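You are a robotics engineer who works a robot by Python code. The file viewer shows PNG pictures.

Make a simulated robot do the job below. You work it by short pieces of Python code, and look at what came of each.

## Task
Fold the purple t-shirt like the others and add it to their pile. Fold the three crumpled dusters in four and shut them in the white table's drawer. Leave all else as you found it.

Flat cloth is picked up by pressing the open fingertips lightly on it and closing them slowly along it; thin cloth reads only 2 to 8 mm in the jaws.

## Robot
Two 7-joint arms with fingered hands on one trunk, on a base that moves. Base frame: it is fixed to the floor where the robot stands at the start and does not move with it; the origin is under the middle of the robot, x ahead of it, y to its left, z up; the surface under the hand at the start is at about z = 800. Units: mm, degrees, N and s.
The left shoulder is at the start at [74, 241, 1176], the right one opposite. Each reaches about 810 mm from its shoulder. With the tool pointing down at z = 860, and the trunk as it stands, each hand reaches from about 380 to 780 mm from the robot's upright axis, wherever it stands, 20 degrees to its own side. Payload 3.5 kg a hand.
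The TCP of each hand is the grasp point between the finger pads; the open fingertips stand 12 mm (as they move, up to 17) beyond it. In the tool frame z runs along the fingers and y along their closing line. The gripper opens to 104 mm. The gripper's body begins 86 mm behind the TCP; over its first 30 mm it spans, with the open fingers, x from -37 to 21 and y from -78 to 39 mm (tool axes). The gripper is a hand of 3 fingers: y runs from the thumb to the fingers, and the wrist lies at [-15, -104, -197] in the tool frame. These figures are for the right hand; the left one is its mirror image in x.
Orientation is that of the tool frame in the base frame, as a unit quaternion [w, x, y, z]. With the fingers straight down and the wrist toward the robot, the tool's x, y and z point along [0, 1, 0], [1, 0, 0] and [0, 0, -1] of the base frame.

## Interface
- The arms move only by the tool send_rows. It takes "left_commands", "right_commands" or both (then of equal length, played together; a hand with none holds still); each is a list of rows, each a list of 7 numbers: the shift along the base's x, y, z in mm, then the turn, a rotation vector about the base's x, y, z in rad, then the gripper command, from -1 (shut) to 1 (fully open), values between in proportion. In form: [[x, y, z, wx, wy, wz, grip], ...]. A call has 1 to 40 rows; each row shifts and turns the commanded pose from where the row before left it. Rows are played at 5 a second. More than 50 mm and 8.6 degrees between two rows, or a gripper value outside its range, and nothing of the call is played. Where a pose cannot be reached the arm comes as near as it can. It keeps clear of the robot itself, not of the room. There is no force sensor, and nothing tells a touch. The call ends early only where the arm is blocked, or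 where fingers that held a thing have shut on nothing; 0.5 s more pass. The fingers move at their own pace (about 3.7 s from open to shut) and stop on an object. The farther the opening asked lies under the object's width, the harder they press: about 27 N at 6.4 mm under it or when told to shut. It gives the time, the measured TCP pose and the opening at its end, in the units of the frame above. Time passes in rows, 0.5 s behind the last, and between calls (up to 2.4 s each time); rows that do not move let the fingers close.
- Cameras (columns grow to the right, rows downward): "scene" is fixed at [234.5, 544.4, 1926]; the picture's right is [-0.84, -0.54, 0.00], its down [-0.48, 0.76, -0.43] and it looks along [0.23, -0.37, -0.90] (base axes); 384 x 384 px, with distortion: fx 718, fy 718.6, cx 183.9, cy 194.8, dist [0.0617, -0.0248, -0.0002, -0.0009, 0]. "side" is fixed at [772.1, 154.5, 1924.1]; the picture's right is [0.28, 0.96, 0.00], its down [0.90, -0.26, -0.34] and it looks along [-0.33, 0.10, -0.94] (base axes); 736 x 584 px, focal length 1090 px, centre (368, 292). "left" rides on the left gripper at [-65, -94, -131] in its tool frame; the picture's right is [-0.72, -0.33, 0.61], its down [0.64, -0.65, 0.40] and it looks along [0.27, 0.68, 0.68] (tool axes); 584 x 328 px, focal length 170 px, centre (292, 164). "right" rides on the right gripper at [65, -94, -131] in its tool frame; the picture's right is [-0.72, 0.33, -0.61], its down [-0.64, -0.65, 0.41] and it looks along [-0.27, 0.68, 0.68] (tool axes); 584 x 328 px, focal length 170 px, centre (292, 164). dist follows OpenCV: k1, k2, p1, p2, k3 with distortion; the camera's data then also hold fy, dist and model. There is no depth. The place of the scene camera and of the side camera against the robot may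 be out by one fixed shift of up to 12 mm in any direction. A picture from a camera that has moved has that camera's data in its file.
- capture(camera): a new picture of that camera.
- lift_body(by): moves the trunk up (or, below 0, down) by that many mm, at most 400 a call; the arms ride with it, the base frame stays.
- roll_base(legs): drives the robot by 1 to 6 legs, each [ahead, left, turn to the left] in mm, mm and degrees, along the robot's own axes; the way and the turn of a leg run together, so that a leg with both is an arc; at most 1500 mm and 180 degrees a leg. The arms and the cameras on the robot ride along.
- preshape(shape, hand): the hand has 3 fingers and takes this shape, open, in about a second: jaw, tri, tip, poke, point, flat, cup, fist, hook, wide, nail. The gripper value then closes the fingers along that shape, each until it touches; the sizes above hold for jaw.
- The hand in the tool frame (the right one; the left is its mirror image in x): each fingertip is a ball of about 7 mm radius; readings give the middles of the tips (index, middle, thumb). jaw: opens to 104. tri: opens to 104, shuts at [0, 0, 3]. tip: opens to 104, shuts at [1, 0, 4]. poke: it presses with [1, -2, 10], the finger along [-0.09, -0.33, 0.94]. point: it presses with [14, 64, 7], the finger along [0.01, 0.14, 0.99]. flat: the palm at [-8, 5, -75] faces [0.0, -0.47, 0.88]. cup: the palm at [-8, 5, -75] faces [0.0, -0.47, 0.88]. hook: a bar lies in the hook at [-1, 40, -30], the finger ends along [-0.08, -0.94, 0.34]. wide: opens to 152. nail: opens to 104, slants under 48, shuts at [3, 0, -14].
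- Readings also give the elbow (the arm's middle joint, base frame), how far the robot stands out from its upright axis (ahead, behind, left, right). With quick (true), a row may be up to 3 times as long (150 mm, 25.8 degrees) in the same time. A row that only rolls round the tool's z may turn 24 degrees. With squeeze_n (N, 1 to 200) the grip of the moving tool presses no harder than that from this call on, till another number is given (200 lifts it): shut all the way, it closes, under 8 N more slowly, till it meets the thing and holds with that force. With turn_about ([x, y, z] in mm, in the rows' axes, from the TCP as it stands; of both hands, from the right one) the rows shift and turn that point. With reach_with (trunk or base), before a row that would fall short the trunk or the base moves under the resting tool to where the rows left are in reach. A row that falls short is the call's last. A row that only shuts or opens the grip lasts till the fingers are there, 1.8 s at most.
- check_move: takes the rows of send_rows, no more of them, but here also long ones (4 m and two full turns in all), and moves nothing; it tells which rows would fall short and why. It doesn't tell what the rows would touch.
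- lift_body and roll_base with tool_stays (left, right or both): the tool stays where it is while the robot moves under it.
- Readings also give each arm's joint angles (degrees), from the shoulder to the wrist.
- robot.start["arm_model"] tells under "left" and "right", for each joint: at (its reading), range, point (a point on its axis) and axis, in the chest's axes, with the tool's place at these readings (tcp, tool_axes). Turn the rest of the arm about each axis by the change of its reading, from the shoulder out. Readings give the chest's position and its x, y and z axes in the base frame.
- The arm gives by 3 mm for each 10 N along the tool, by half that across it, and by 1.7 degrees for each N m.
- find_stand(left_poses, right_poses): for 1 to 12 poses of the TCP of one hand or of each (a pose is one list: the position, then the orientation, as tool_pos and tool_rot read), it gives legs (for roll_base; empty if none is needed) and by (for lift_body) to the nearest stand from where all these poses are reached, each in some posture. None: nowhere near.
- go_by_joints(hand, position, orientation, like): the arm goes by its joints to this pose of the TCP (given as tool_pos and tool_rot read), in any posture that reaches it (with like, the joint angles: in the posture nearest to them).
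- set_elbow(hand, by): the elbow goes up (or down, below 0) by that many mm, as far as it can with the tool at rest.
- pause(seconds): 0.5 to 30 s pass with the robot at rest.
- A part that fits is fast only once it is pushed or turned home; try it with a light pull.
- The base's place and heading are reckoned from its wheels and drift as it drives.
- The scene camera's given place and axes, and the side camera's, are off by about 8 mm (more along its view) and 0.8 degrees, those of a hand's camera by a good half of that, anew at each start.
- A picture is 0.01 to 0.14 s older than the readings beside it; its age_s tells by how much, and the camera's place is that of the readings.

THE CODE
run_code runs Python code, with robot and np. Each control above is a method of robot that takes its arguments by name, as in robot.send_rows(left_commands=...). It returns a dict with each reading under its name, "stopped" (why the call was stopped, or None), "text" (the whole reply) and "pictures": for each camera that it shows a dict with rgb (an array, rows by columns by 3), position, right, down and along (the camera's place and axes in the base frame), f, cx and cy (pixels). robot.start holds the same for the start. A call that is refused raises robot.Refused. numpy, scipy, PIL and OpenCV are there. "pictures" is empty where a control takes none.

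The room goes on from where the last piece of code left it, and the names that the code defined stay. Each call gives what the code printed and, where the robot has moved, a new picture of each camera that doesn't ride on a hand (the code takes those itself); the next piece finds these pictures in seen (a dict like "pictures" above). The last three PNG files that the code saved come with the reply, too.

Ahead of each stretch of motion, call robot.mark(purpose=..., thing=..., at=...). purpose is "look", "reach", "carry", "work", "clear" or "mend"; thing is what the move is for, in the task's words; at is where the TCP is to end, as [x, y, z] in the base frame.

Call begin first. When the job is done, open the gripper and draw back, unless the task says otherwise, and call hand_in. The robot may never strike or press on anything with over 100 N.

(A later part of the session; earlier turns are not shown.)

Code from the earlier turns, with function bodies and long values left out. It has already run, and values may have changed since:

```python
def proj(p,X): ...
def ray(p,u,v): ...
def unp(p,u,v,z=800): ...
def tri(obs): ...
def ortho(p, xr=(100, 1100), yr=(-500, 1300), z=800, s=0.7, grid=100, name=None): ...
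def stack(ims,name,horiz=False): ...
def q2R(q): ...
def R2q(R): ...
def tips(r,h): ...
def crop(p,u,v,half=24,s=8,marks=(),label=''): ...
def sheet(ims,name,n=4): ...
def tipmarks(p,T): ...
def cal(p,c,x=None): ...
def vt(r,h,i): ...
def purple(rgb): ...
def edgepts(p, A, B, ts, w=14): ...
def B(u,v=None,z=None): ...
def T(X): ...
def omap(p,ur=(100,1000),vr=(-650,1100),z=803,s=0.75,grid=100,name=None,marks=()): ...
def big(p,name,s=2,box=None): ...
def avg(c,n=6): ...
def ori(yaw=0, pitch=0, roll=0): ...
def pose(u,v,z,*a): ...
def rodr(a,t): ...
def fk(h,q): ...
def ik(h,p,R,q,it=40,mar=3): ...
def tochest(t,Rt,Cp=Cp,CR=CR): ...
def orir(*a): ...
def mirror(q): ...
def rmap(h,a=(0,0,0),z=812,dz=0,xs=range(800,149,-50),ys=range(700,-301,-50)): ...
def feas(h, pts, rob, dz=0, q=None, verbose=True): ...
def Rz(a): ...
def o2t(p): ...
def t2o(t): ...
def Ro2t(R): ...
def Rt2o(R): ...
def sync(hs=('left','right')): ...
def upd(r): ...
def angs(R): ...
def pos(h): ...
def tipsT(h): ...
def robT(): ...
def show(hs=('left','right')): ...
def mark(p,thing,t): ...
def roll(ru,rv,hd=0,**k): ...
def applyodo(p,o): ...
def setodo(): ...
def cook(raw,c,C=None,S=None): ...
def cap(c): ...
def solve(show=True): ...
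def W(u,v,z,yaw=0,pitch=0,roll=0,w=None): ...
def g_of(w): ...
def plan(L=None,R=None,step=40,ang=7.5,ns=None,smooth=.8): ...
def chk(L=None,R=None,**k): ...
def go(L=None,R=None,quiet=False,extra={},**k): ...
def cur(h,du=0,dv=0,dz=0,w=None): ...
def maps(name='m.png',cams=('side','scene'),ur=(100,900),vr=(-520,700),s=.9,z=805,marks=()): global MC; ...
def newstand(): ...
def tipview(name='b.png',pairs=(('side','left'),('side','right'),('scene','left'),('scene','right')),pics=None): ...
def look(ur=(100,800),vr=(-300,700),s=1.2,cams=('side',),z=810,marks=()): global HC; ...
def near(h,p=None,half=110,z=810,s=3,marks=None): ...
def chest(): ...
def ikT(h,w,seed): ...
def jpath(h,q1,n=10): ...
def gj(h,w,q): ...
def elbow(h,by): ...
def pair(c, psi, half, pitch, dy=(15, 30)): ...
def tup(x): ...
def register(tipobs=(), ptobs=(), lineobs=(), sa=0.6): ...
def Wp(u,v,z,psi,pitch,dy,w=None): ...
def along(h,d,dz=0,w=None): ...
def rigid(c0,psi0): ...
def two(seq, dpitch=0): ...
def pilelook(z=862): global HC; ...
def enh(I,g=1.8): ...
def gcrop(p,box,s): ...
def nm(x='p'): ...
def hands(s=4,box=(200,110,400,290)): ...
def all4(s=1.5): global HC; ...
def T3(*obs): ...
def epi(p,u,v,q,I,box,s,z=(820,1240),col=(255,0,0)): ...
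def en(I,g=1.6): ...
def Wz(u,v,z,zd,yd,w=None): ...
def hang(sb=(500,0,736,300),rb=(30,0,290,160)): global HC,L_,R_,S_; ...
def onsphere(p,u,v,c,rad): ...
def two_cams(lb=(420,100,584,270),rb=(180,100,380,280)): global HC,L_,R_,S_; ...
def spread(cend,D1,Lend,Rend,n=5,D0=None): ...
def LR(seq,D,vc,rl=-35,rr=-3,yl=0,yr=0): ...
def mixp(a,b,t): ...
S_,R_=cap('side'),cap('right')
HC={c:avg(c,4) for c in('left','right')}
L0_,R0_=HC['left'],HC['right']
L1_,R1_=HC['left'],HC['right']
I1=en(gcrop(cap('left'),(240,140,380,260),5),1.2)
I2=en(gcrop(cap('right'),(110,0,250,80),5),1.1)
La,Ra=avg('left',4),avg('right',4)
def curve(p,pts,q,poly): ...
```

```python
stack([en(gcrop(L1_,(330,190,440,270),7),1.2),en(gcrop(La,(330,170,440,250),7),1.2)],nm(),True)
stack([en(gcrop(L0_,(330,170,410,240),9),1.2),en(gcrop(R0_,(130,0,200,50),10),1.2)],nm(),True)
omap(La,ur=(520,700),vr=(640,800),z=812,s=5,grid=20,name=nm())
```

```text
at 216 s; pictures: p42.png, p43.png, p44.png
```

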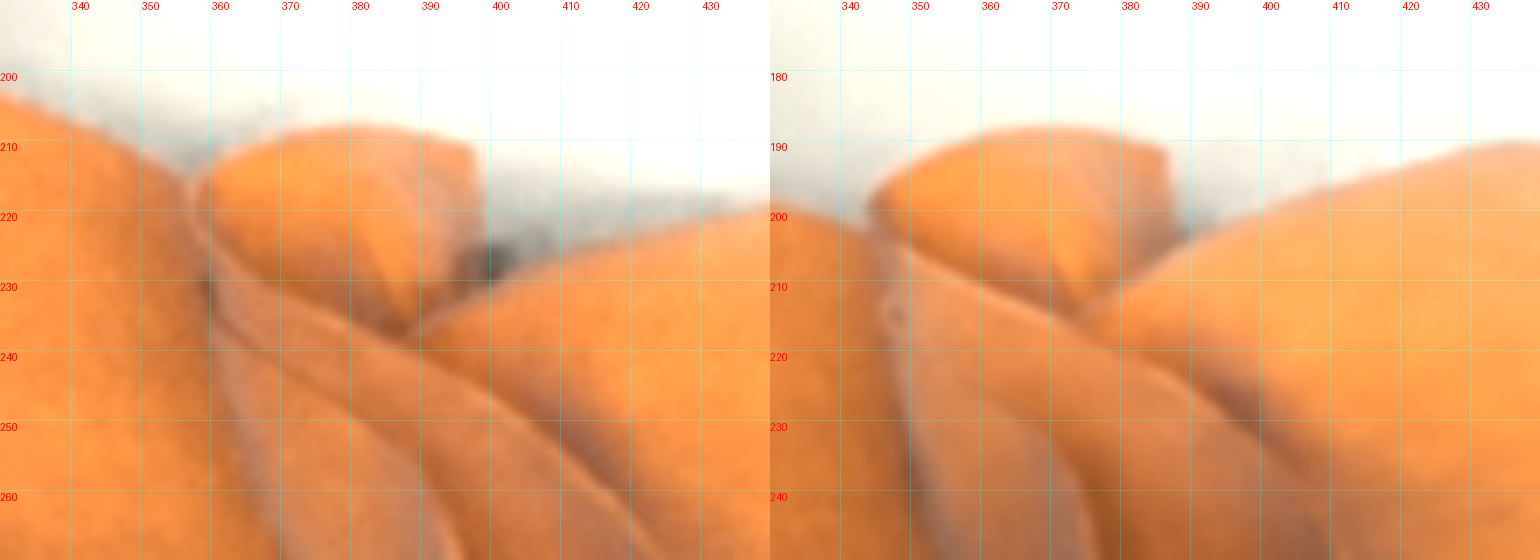

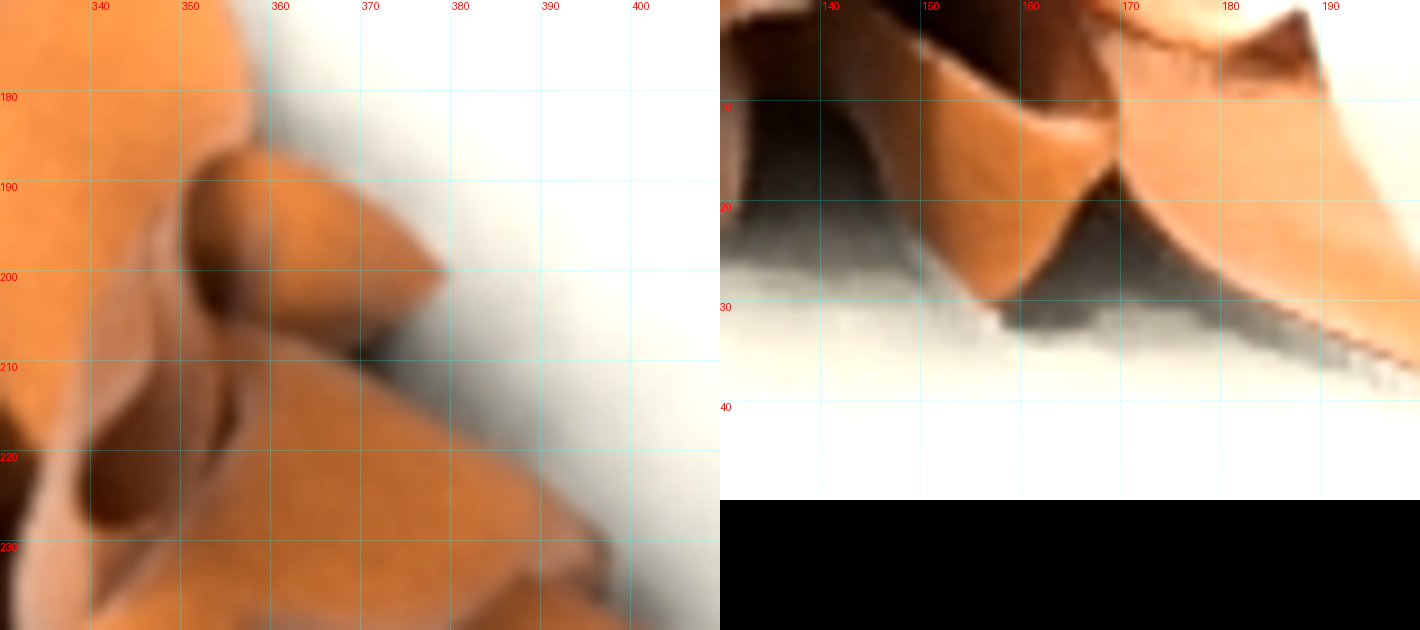

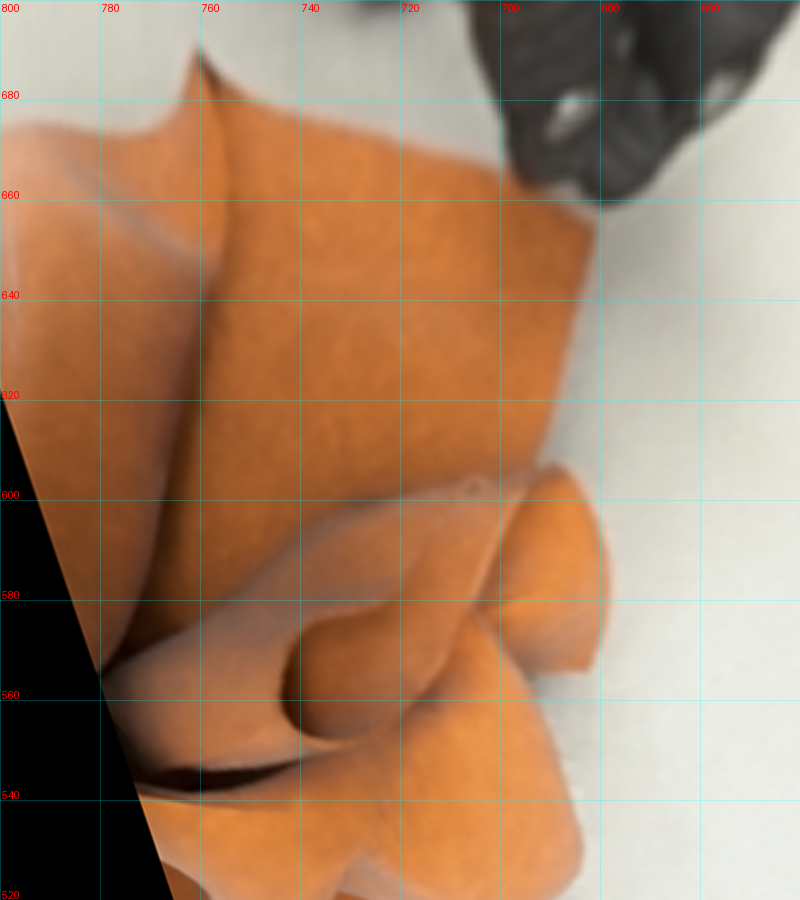

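```python
rim=[(145.3,29),(143.5,24),(140,19),(135,14),(128,9.5),(120,6),(111,2.5),(103,0)]
print('near rim');curve(La,[(350,205.5),(360,210.5),(370,214.5),(380,219.5),(390,225),(400,232)],Ra,rim)
print('far rim');curve(La,[(350,212),(353,221),(360,228),(370,235),(375,245),(379,258)],Ra,rim)
stack([en(gcrop(La,(320,180,460,320),6),1.25),en(gcrop(R1_,(90,0,200,65),7),1.25)],nm(),True)
```

```text
near rim
(350, 205.5) [587.2 704.  844.7] 0.0 131.1 11.5
(360, 210.5) [578.5 708.4 846.2] 0.0 121.4 6.6
(370, 214.5) [571.1 711.3 846.6] 0.0 113.2 3.3
(380, 219.5) [564.6 714.5 845.9] 0.0 105.2 0.7
(390, 225) [561.  717.  844.5] 2.4 103.0 0.0
(400, 232) [558.8 719.7 842.8] 5.6 103.0 0.0
far rim
(350, 212) [588.2 708.8 842.1] 0.0 129.7 10.6
(353, 221) [586.7 715.5 839.5] 0.0 125.2 8.3
(360, 228) [581.4 720.4 838.4] 0.1 118.4 5.4
(370, 235) [574.1 724.8 837.7] 0.0 109.6 2.1
(375, 245) [571.9 731.1 834.1] 0.0 104.7 0.5
(379, 258) [572.3 739.  828.7] 1.4 103.0 0.0
at 216 s; pictures: p45.png
```

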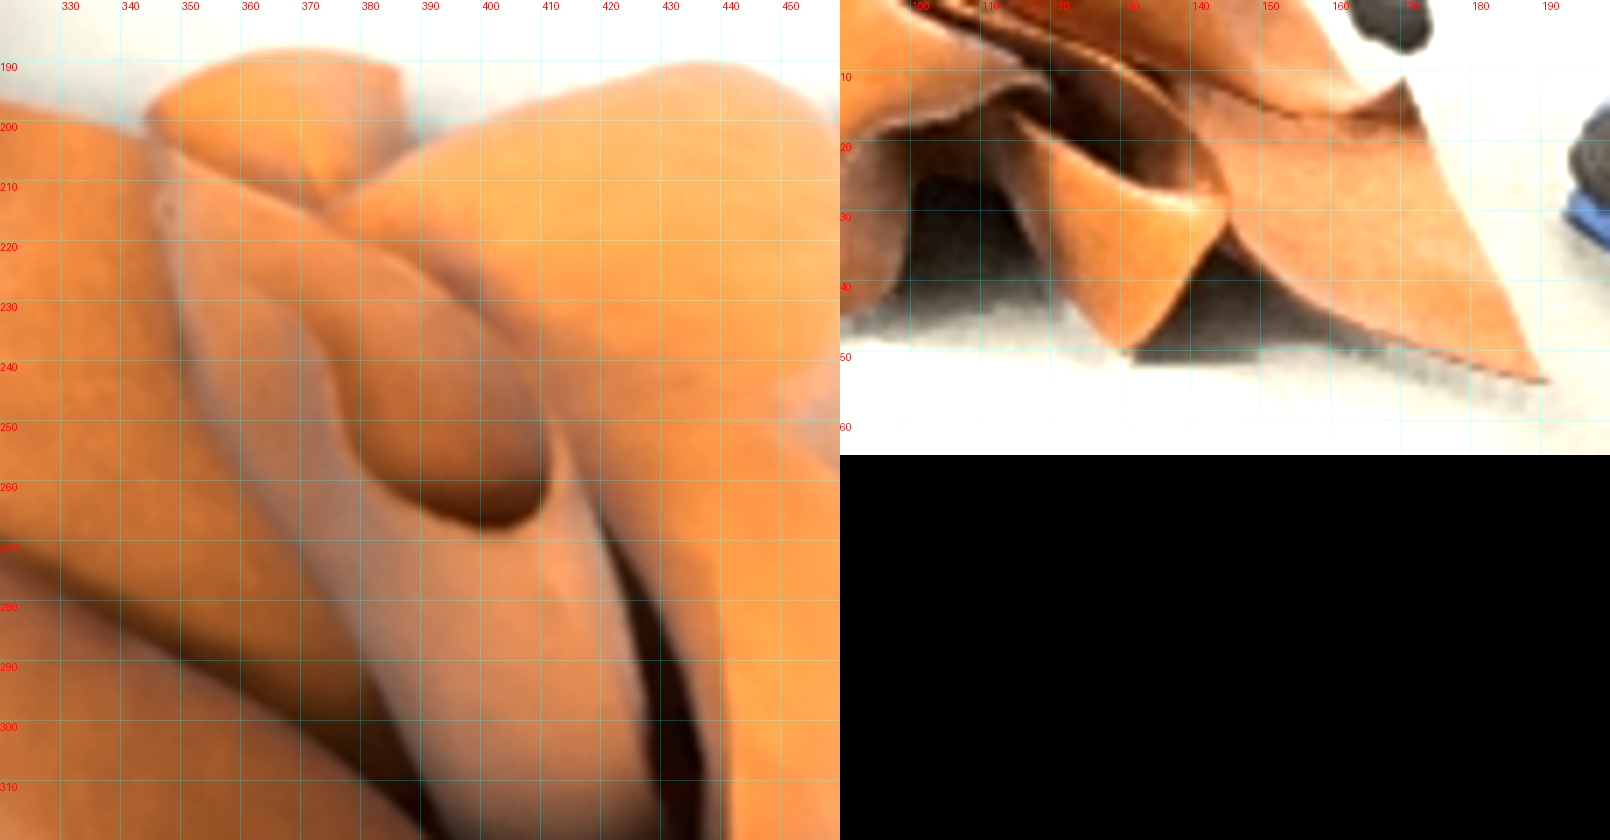

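```python
mark('mend','orange duster',(596,706,826))
Lw=[W(628,698,878,-20,0,0,w=22),W(598,705,872,24,0,0,w=32),W(597,705,848,26,0,0,w=32)]
if chk(L=Lw): go(L=Lw,step=[35,35,15])
stack([en(gcrop(cap('left'),(220,130,400,290),5),1.2),en(gcrop(cap('right'),(90,0,220,80),6),1.1)],nm(),True)
```

```text
12 rows: every row is in reach
t 218.8 stopped None rob [-1.690e+01  4.778e+02  2.000e-01] chest z 1179.2
  left [597.2 704.7 848.8] [25.7 -0.1 -0.1] w 32.0 err [ 0.2 -0.3  0.8] tipz [845.4 844.1 846.2] q [ 83  36 -91  87  40 -74  87]
at 219 s; pictures: scene, side, p46.png
```

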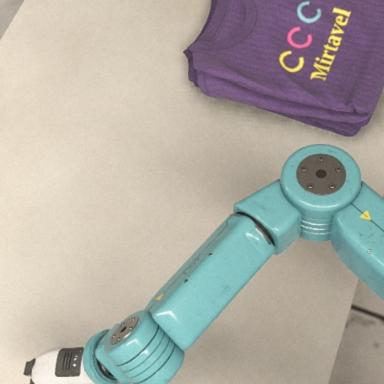

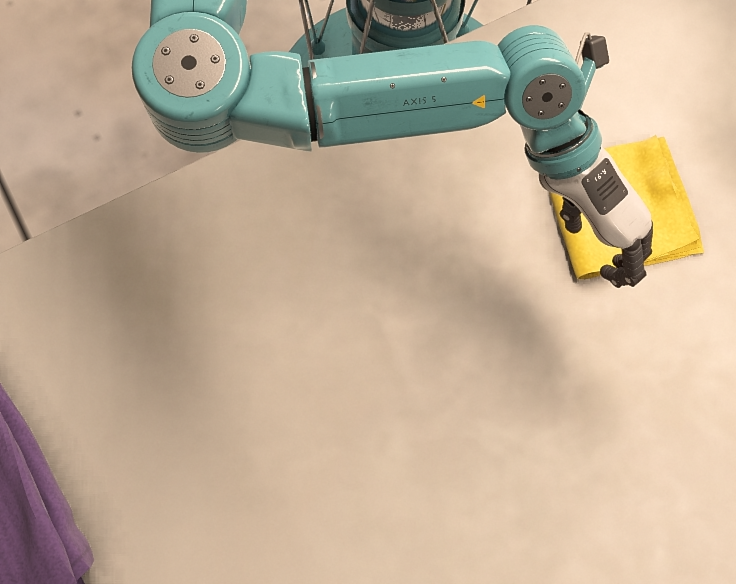

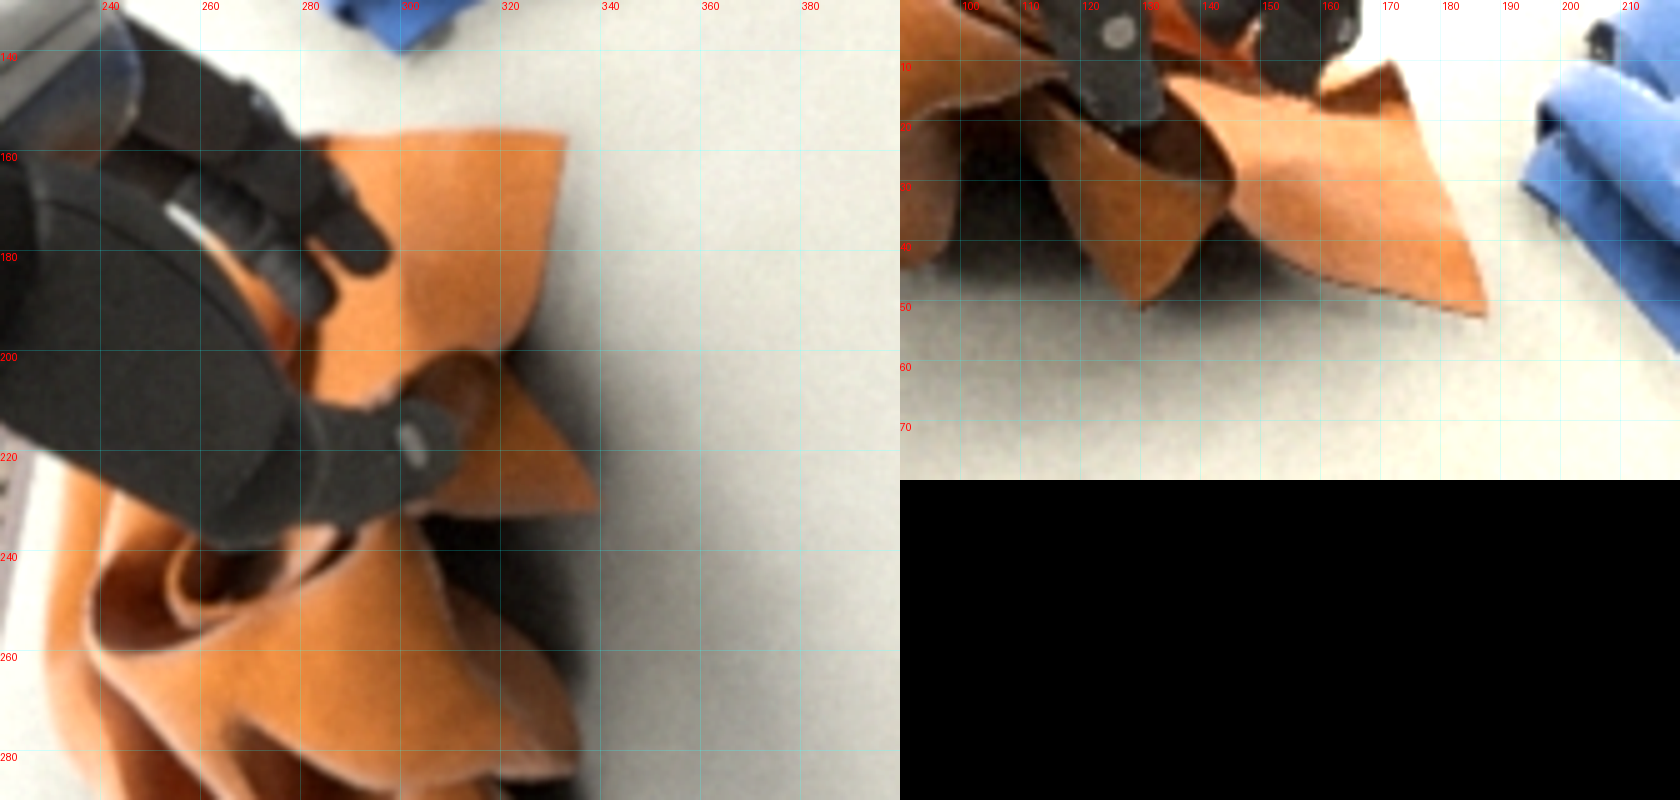

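```python
go(L=[W(597,706,829,26,0,0,w=32),W(595,708,829,26,0,0,w=0),W(595,708,829,26,0,0,w=0)],ns=[2,7,2],smooth=0)
mark('carry','orange duster',(590,715,900))
go(L=[W(590,715,900,20,4,0)],step=20)
all4()
```

```text
t 223.2 stopped None rob [-1.690e+01  4.778e+02  2.000e-01] chest z 1179.9
  left [596.  707.4 829.4] [26.2 -0.1 -0. ] w 5.1 err [ 1.  -0.6  0.4] tipz [826.3 827.6 830.3] q [ 82  35 -93  85  39 -72  89]
t 224.6 stopped None rob [-1.690e+01  4.778e+02  2.000e-01] chest z 1179.7
  left [590.7 714.6 901.1] [20.1  4.1  0. ] w 4.8 err [ 0.7 -0.4  1.1] tipz [899.4 899.8 901.8] q [ 88  42 -92  97  40 -74  84]
at 225 s; pictures: scene, side, a47.png
```

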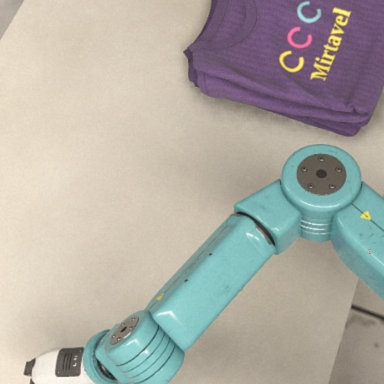

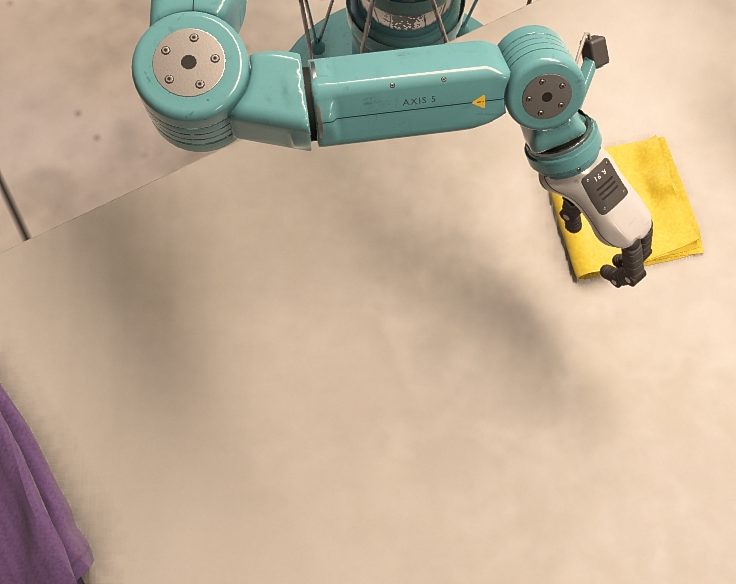

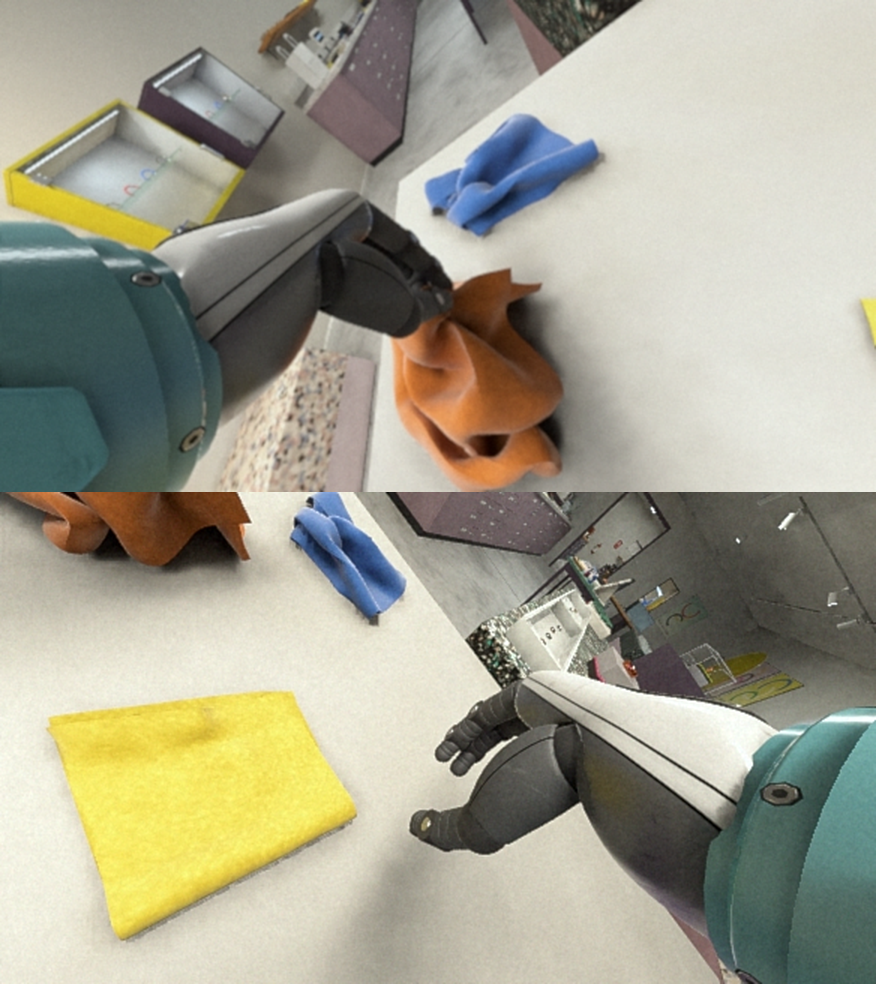

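```python
Lb1,Rb1=HC['left'],HC['right']
mark('carry','orange duster',(565,610,1175))
Lw=[W(578,705,1020,12,14,0),W(565,615,1175,0,26,-5)]
Rw=[Wz(550,400,1000,(0,.5,-.86),(1,.1,0),w=34),Wz(565,440,1085,(0.05,.88,-.47),(1,0,0),w=30)]
if chk(L=Lw,R=Rw,step=35): go(L=Lw,R=Rw,step=35)
all4()
```

```text
11 rows: every row is in reach
t 227.7 stopped None rob [-1.690e+01  4.778e+02  2.000e-01] chest z 1178.9
  left [ 565.3  614.2 1175.8] [ 0.2 25.9 -5.1] w 1.3 err [ 0.3 -0.8  0.8] tipz [1176.3 1175.6 1173.9] q [110  41 -78 115  47 -82  76]
  right [ 564.8  439.8 1085. ] [-0.7  1.9 62.1] w 29.4 err [-0.2 -0.2  0. ] tipz [1088.4 1073.2 1083.1] q [ 76  43 -63 106  60 -38  88]
at 228 s; pictures: scene, side, a48.png
```

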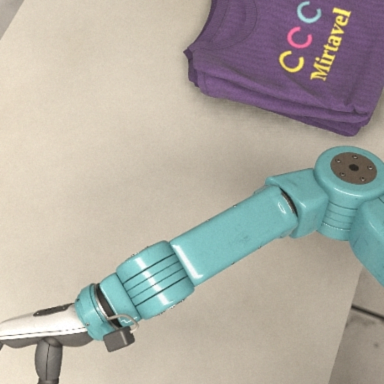

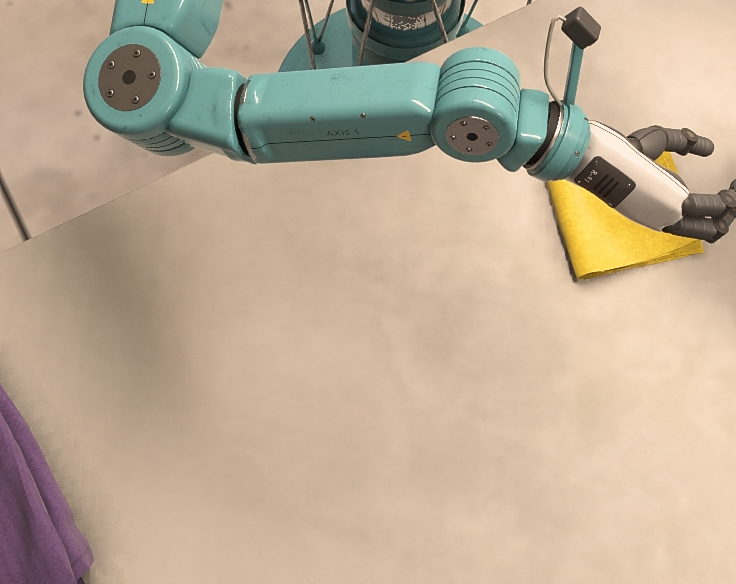

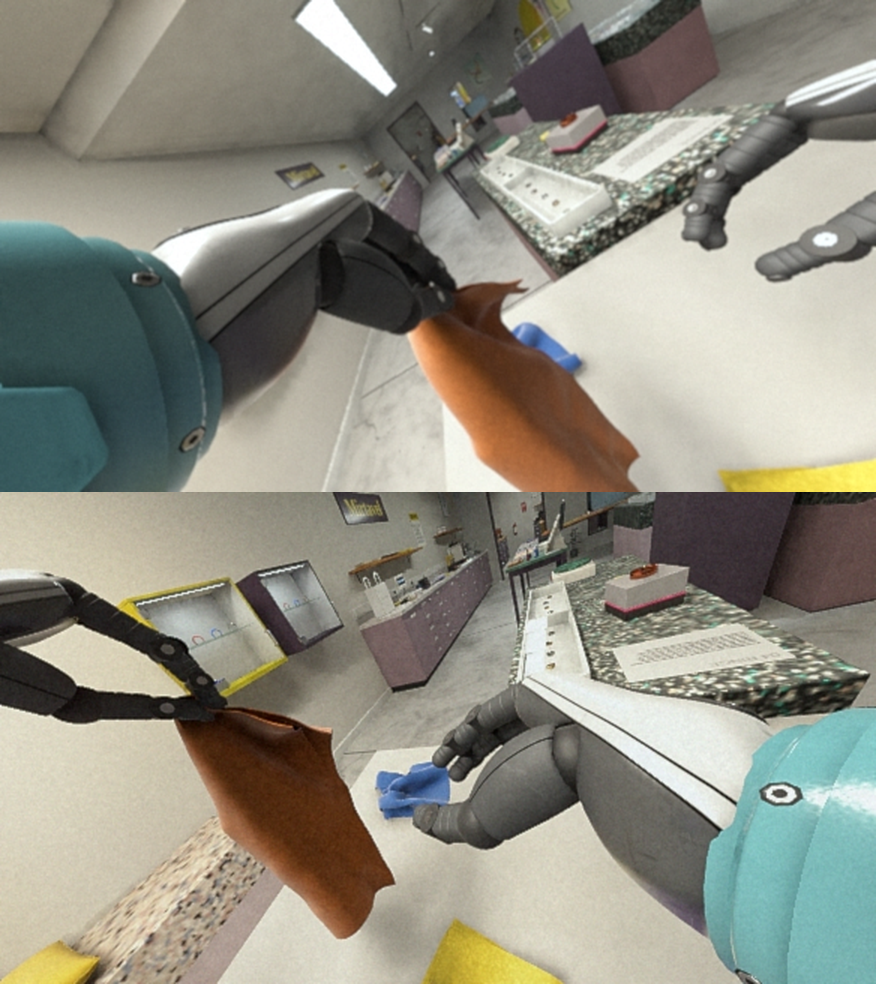

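```python
L2_,R2_=HC['left'],HC['right']
T3((L2_,425.5,305),(R2_,263,261))
for z in(810,850,900): print(z,T(unp(R2_,229,297,z)).round(), proj(L2_,unp(R2_,229,297,z)).round())
stack([en(gcrop(L2_,(260,160,440,328),5),1.3),en(gcrop(R2_,(100,130,280,310),4.6),1.8)],nm(),True)
```

```text
[(425.5, 305), (263, 261)] [562. 581. 888.] [0.5 0.5] dist to left TCP 290.0
810 [500. 687. 810.] [407. 399.]
850 [496. 653. 850.] [420. 391.]
900 [492. 612. 900.] [440. 378.]
at 228 s; pictures: p49.png
```

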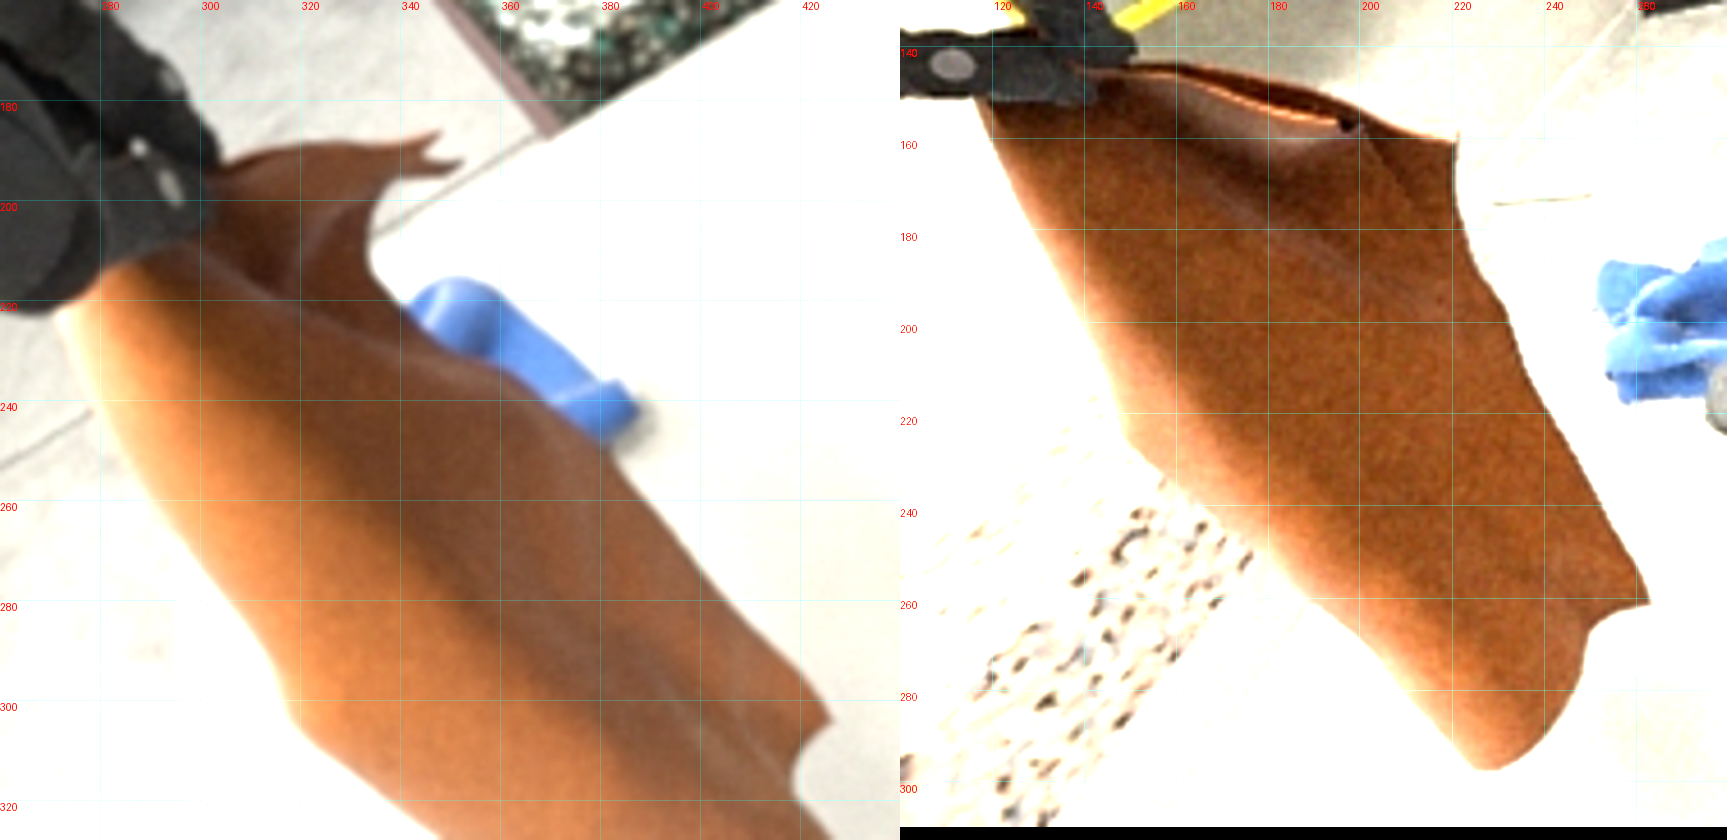

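```python
mark('carry','orange duster',(500,342,1175))
roll(-82,205,0);newstand()
upd(robot.pause(seconds=1.0))
hang(sb=(500,0,736,300),rb=(100,100,300,260))
tipview(nm(),pics=HC)
```

```text
t 230.6 stopped None rob [-81.2 202.2  -0.3] chest z 1178.9
  left [ 499.3  339.7 1175.7] [ 0.  25.9 -5.1] w 1.3 err [0. 0. 0.] tipz [1176.  1175.5 1173.8] q [110  41 -78 115  47 -82  76]
  right [ 498.1  165.1 1085. ] [-0.6  2.2 61.9] w 30.1 err [0. 0. 0.] tipz [1088.3 1073.2 1083. ] q [ 76  43 -63 106  60 -38  88]
at 232 s; pictures: scene, side, p50.png, a51.png, p52.png
```

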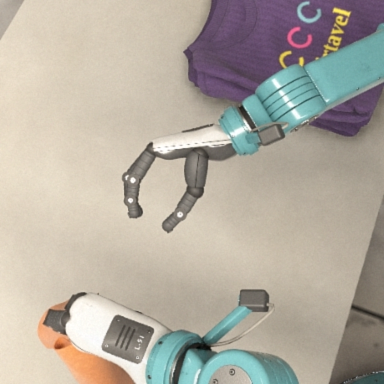

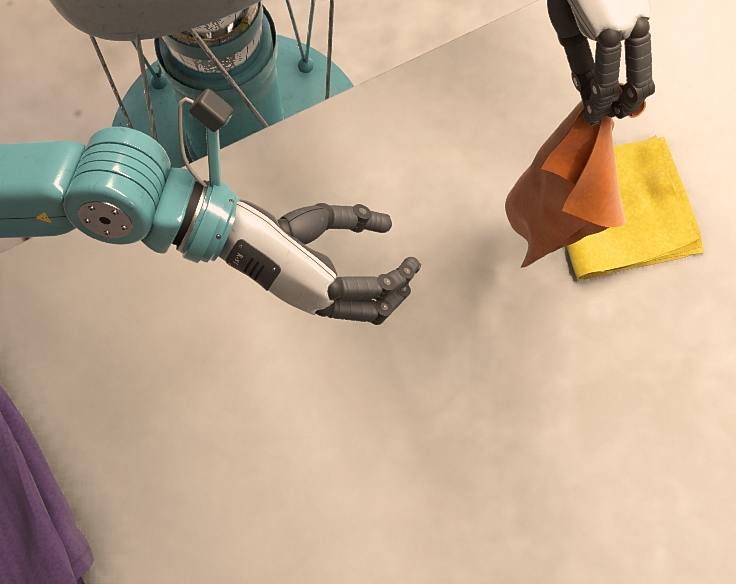

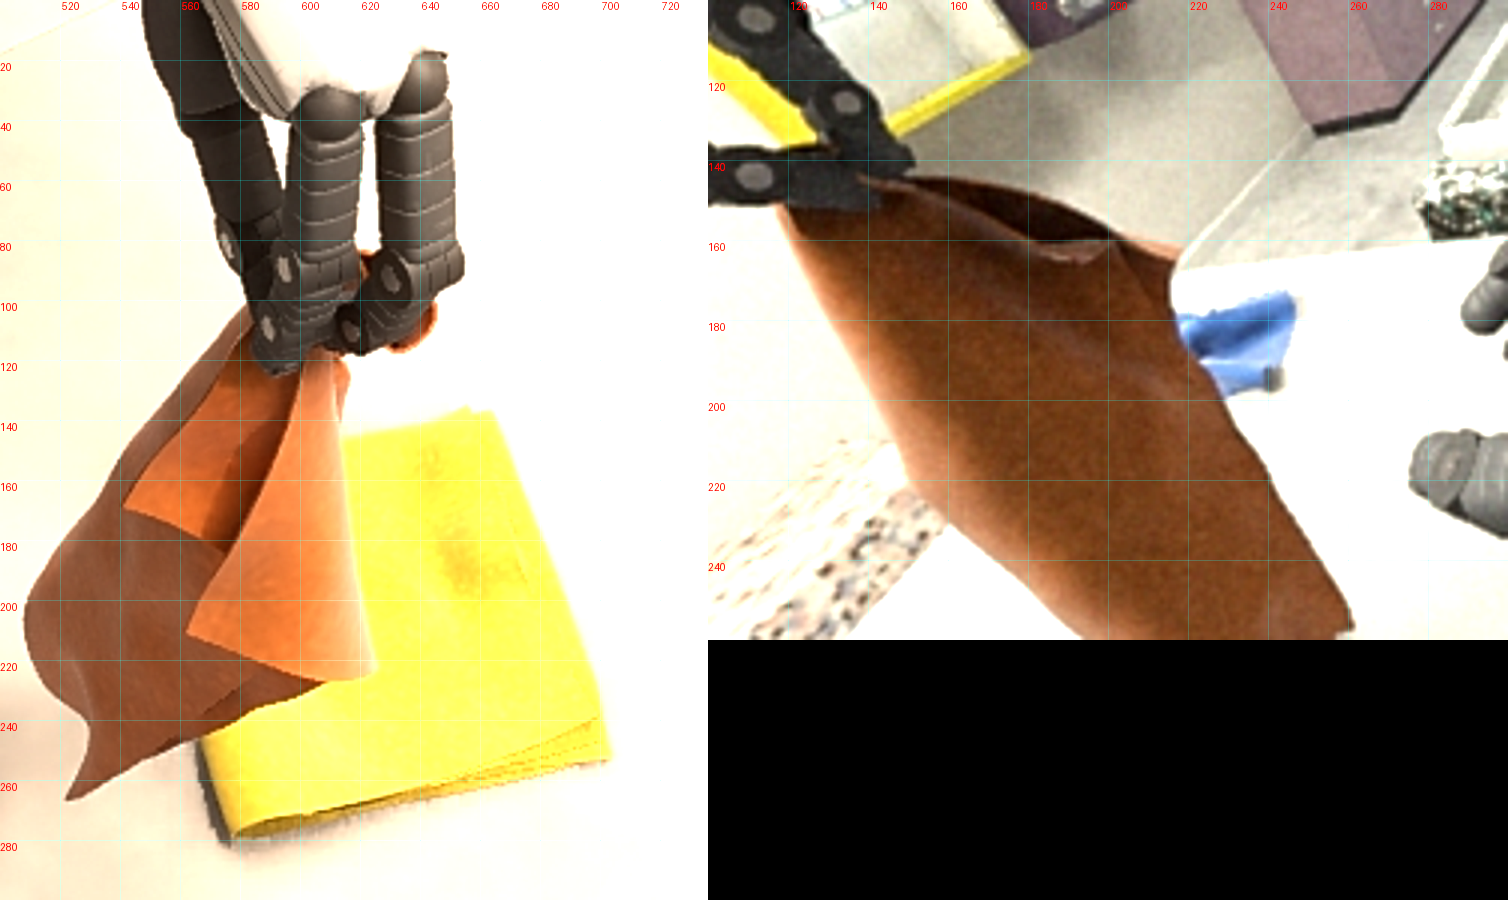

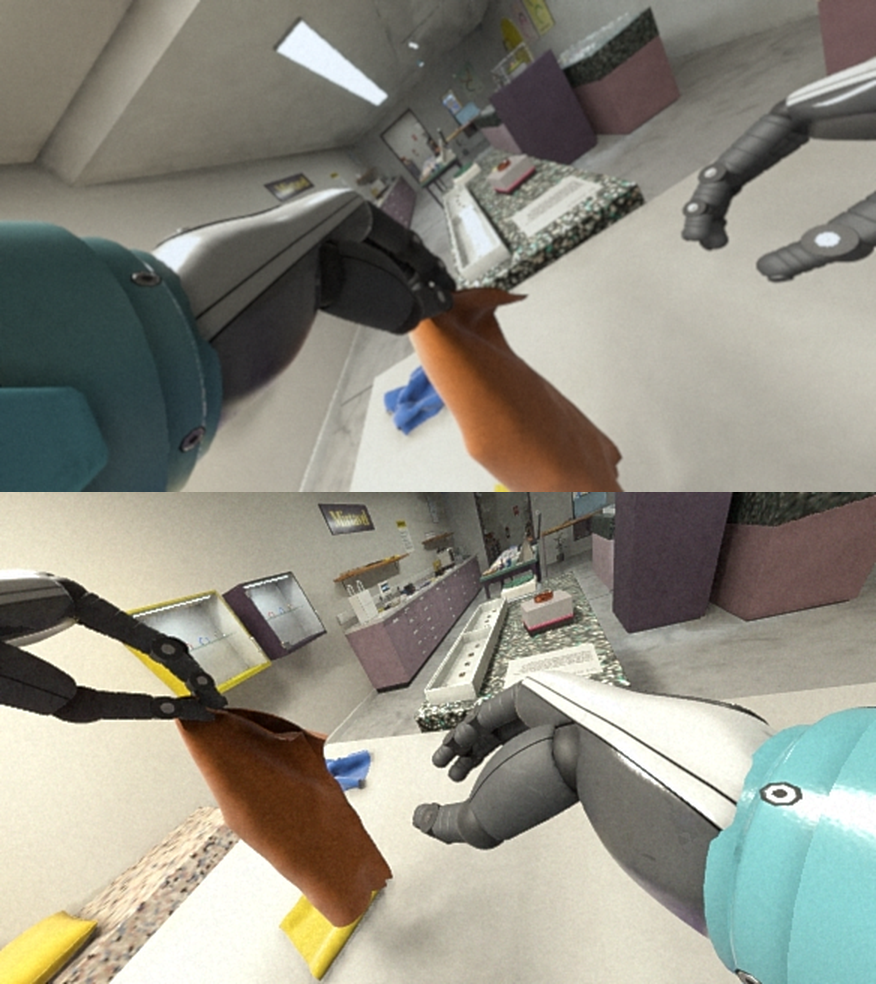

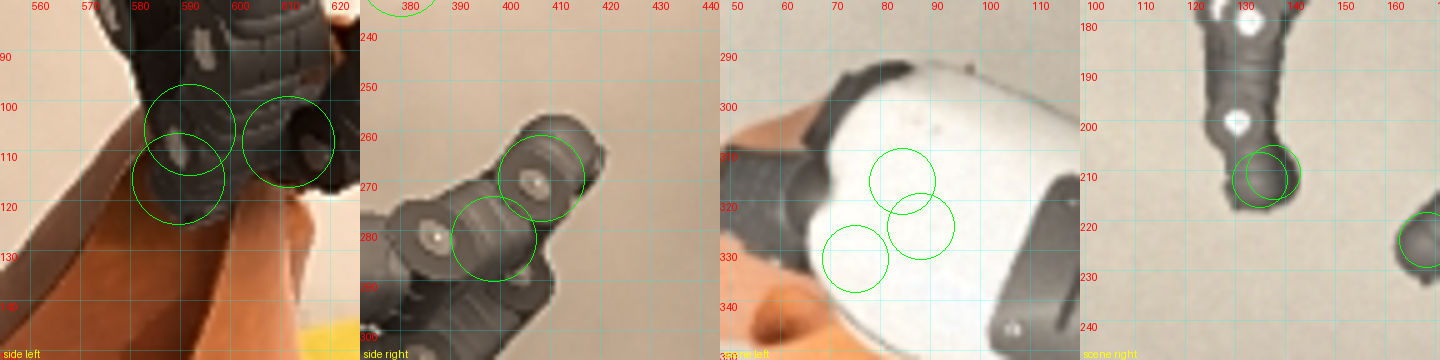

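```python
for h in('left','right'):
    for c in('side','scene'): print(h,c,[proj(HC[c],B(t)).round(1).tolist() for t in tipsT(h)])
stack([en(gcrop(S_,(350,195,440,300),7),1.2),en(gcrop(HC['scene'],(115,185,195,245),9),1.2)],nm(),True)
S3,L3,R3=cap('side'),cap('left'),cap('right')
stack([en(gcrop(S3,(520,90,650,250),4.5),1.2),en(gcrop(L3,(290,175,370,235),7),1.4),en(gcrop(R3,(150,130,240,200),6.5),1.9)],nm(),True)
```

```text
left side [[589.7, 119.0], [611.6, 111.5], [591.9, 109.2]]
left scene [[83.7, 316.3], [74.4, 331.8], [87.5, 325.4]]
right side [[411.3, 269.0], [401.7, 281.1], [383.1, 228.3]]
right scene [[134.1, 214.1], [136.9, 212.7], [167.5, 226.1]]
at 235 s; pictures: p53.png, p54.png
```

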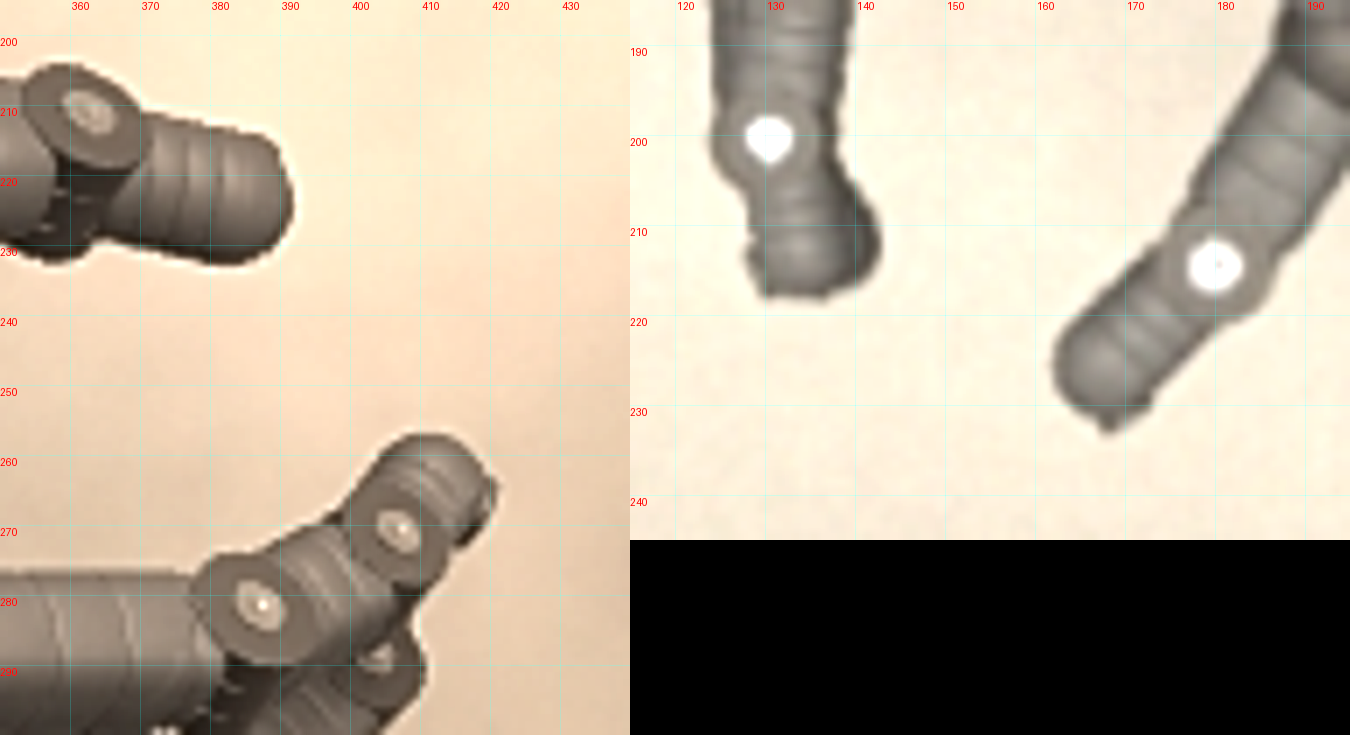

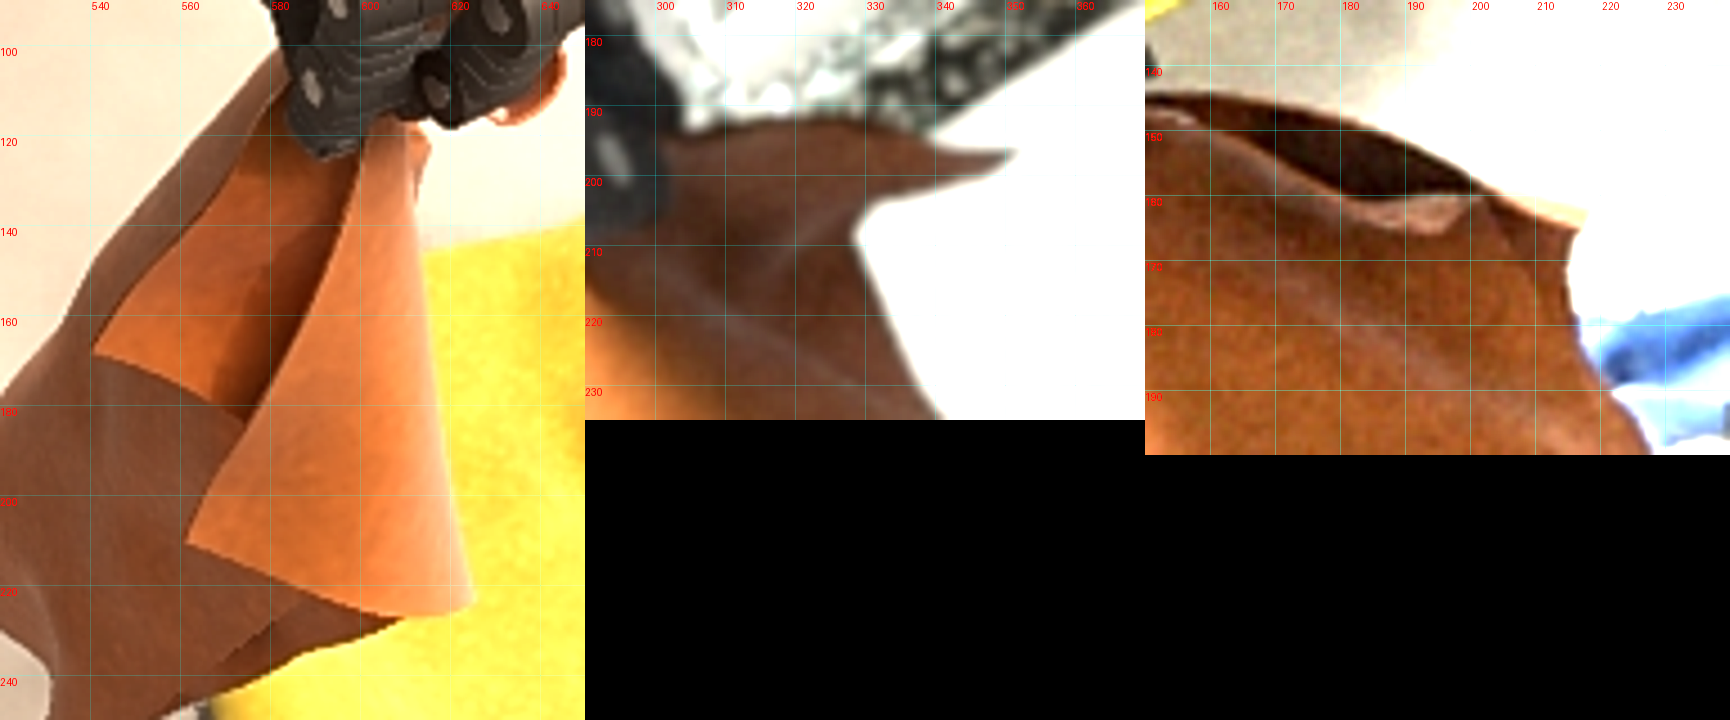

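```python
register(tipobs=[(S_,'right',0,410.5,265.5),(S_,'right',2,383,224),(HC['scene'],'right',2,168,225),(HC['scene'],'right',0,134,212.5),(S_,'left',0,592,115.5)])
S3,L3,R3=[cook(p['raw'],p['cam']) for p in(S3,L3,R3)]
c1=T3((S3,560.7,210.3),(R3,218,162.5));T3((S3,560.7,210.3),(R3,218,162.5),(L3,352,196.5))
c2=T3((S3,540,168),(R3,202,160));T3((S3,540,168),(R3,202,160),(L3,352,196.5))
print('hem1');curve(S3,[(570,194),(580,176),(590,156),(597,138)],R3,[(218,162.5),(210,160.5),(201,158),(192,153),(180,148.5),(165,145),(150,144)])
print('side1');curve(S3,[(575,215),(590,222),(605,226.5),(618,226.5),(625,223)],R3,[(218,162.5),(217,166),(215,170),(215,178),(218,186),(224,193),(227,200)])
print('hem2');curve(S3,[(550,152),(560,140),(570,125)],R3,[(202,160),(190,160.5),(182,160.5),(175,157),(165,151),(155,148)])
print(pos('left'),pos('right'))
```

```text
odo [-6.03  3.92 -0.59] -> [-7.96  8.75 -0.84] res [-0.1  0.5 -0.4 -0.1  0.8 -0.3  1.1  0.2  0.6  0.5  0.7  0.1 -0.8] rob [-82.4 206.8  -0.5]
[(560.7, 210.3), (218, 162.5)] [ 540.  296. 1108.] [1.7 1.7] dist to left TCP 91.0
[(560.7, 210.3), (218, 162.5), (352, 196.5)] [ 540.  297. 1106.] [1.5 2.9 2.2] dist to left TCP 92.0
[(540, 168), (202, 160)] [ 513.  288. 1134.] [6.5 6.5] dist to left TCP 70.0
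[(540, 168), (202, 160), (352, 196.5)] [ 512.  292. 1130.] [5.9 8.4 4.1] dist to left TCP 69.0
hem1
(570, 194) [ 534.4  306.7 1121.7] 0.0 203.8 158.8
(580, 176) [ 529.9  315.5 1138. ] 0.0 189.9 152.2
(590, 156) [ 523.6  325.5 1152.3] 0.1 174.8 147.3
(597, 138) [ 516.5  334.1 1162.6] 0.1 160.9 144.7
side1
(575, 215) [ 544.9  309.8 1097.8] 0.0 216.6 166.8
(590, 222) [ 555.6  318.  1096.2] 0.0 217.7 163.7
(605, 226.5) [ 563.6  328.5 1091.5] 0.0 217.8 163.3
(618, 226.5) [ 555.5  359.1 1041. ] 0.0 219.4 187.7
(625, 223) [ 562.5  355.  1067.5] 0.0 215.0 175.0
hem2
(550, 152) [ 503.8  302.1 1146.9] 0.0 176.4 157.7
(560, 140) [ 502.9  309.6 1158.8] 0.0 165.0 151.0
(570, 125) [ 499.8  319.  1166.6] 1.5 155.0 148.0
[ 498.71513493  342.24833913 1175.5       ] [ 496.830483   167.5250777 1084.9      ]
at 235 s; pictures: none, as the robot has not moved
```

```python
show()
c1=np.array([540,297,1107.]);bis=np.array([.11,.97,.2]);bis/=np.linalg.norm(bis)
zd=(0.2,0.97,0.0);yd=(0.92,-0.2,0.3)
w0=Wz(0,0,0,zd,yd);zt,yt=w0['R'][:,2],w0['R'][:,1]
G=c1+bis*15+yt*3
pre=G-zt*48
print(G.round(),pre.round())
Rw=[Wz(*pre,zd,yd,w=26),Wz(*G,zd,yd,w=26)]
mark('reach','orange duster',G)
if chk(R=Rw): go(R=Rw[:1],step=25)
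S4,L4,R4=cap('side'),cap('left'),cap('right')
stack([en(gcrop(S4,(440,90,650,280),4),1.2),en(gcrop(L4,(280,140,420,260),5),1.4)],nm(),True);en(gcrop(R4,(160,110,340,290),5),1.7).save(nm())
```

```text
t 231.7 stopped None rob [-82.4 206.8  -0.5] chest z 1178.9
  left [ 498.7  342.2 1175.5] [-0.2 25.9 -5.1] w 1.3 err [-0.1 -0.1 -0.2] tipz [1175.8 1175.3 1173.6] q [110  41 -78 115  47 -82  76]
  right [ 496.8  167.5 1084.9] [-0.8  2.2 61.9] w 30.1 err [-0.  -0.2 -0.1] tipz [1088.2 1073.1 1082.9] q [ 76  43 -63 106  60 -38  88]
[ 544.  311. 1111.] [ 535.  264. 1111.]
7 rows: every row is in reach
t 236.7 stopped None rob [-82.4 206.8  -0.5] chest z 1178.9
  right [ 534.8  265.  1111.2] [78.7 90.6 72.3] w 26.2 err [0.  1.  0.3] tipz [1123.1 1106.6 1105.3] q [ 53  15 -44  92  19 -13  97]
at 237 s; pictures: scene, side, p55.png, p56.png
```

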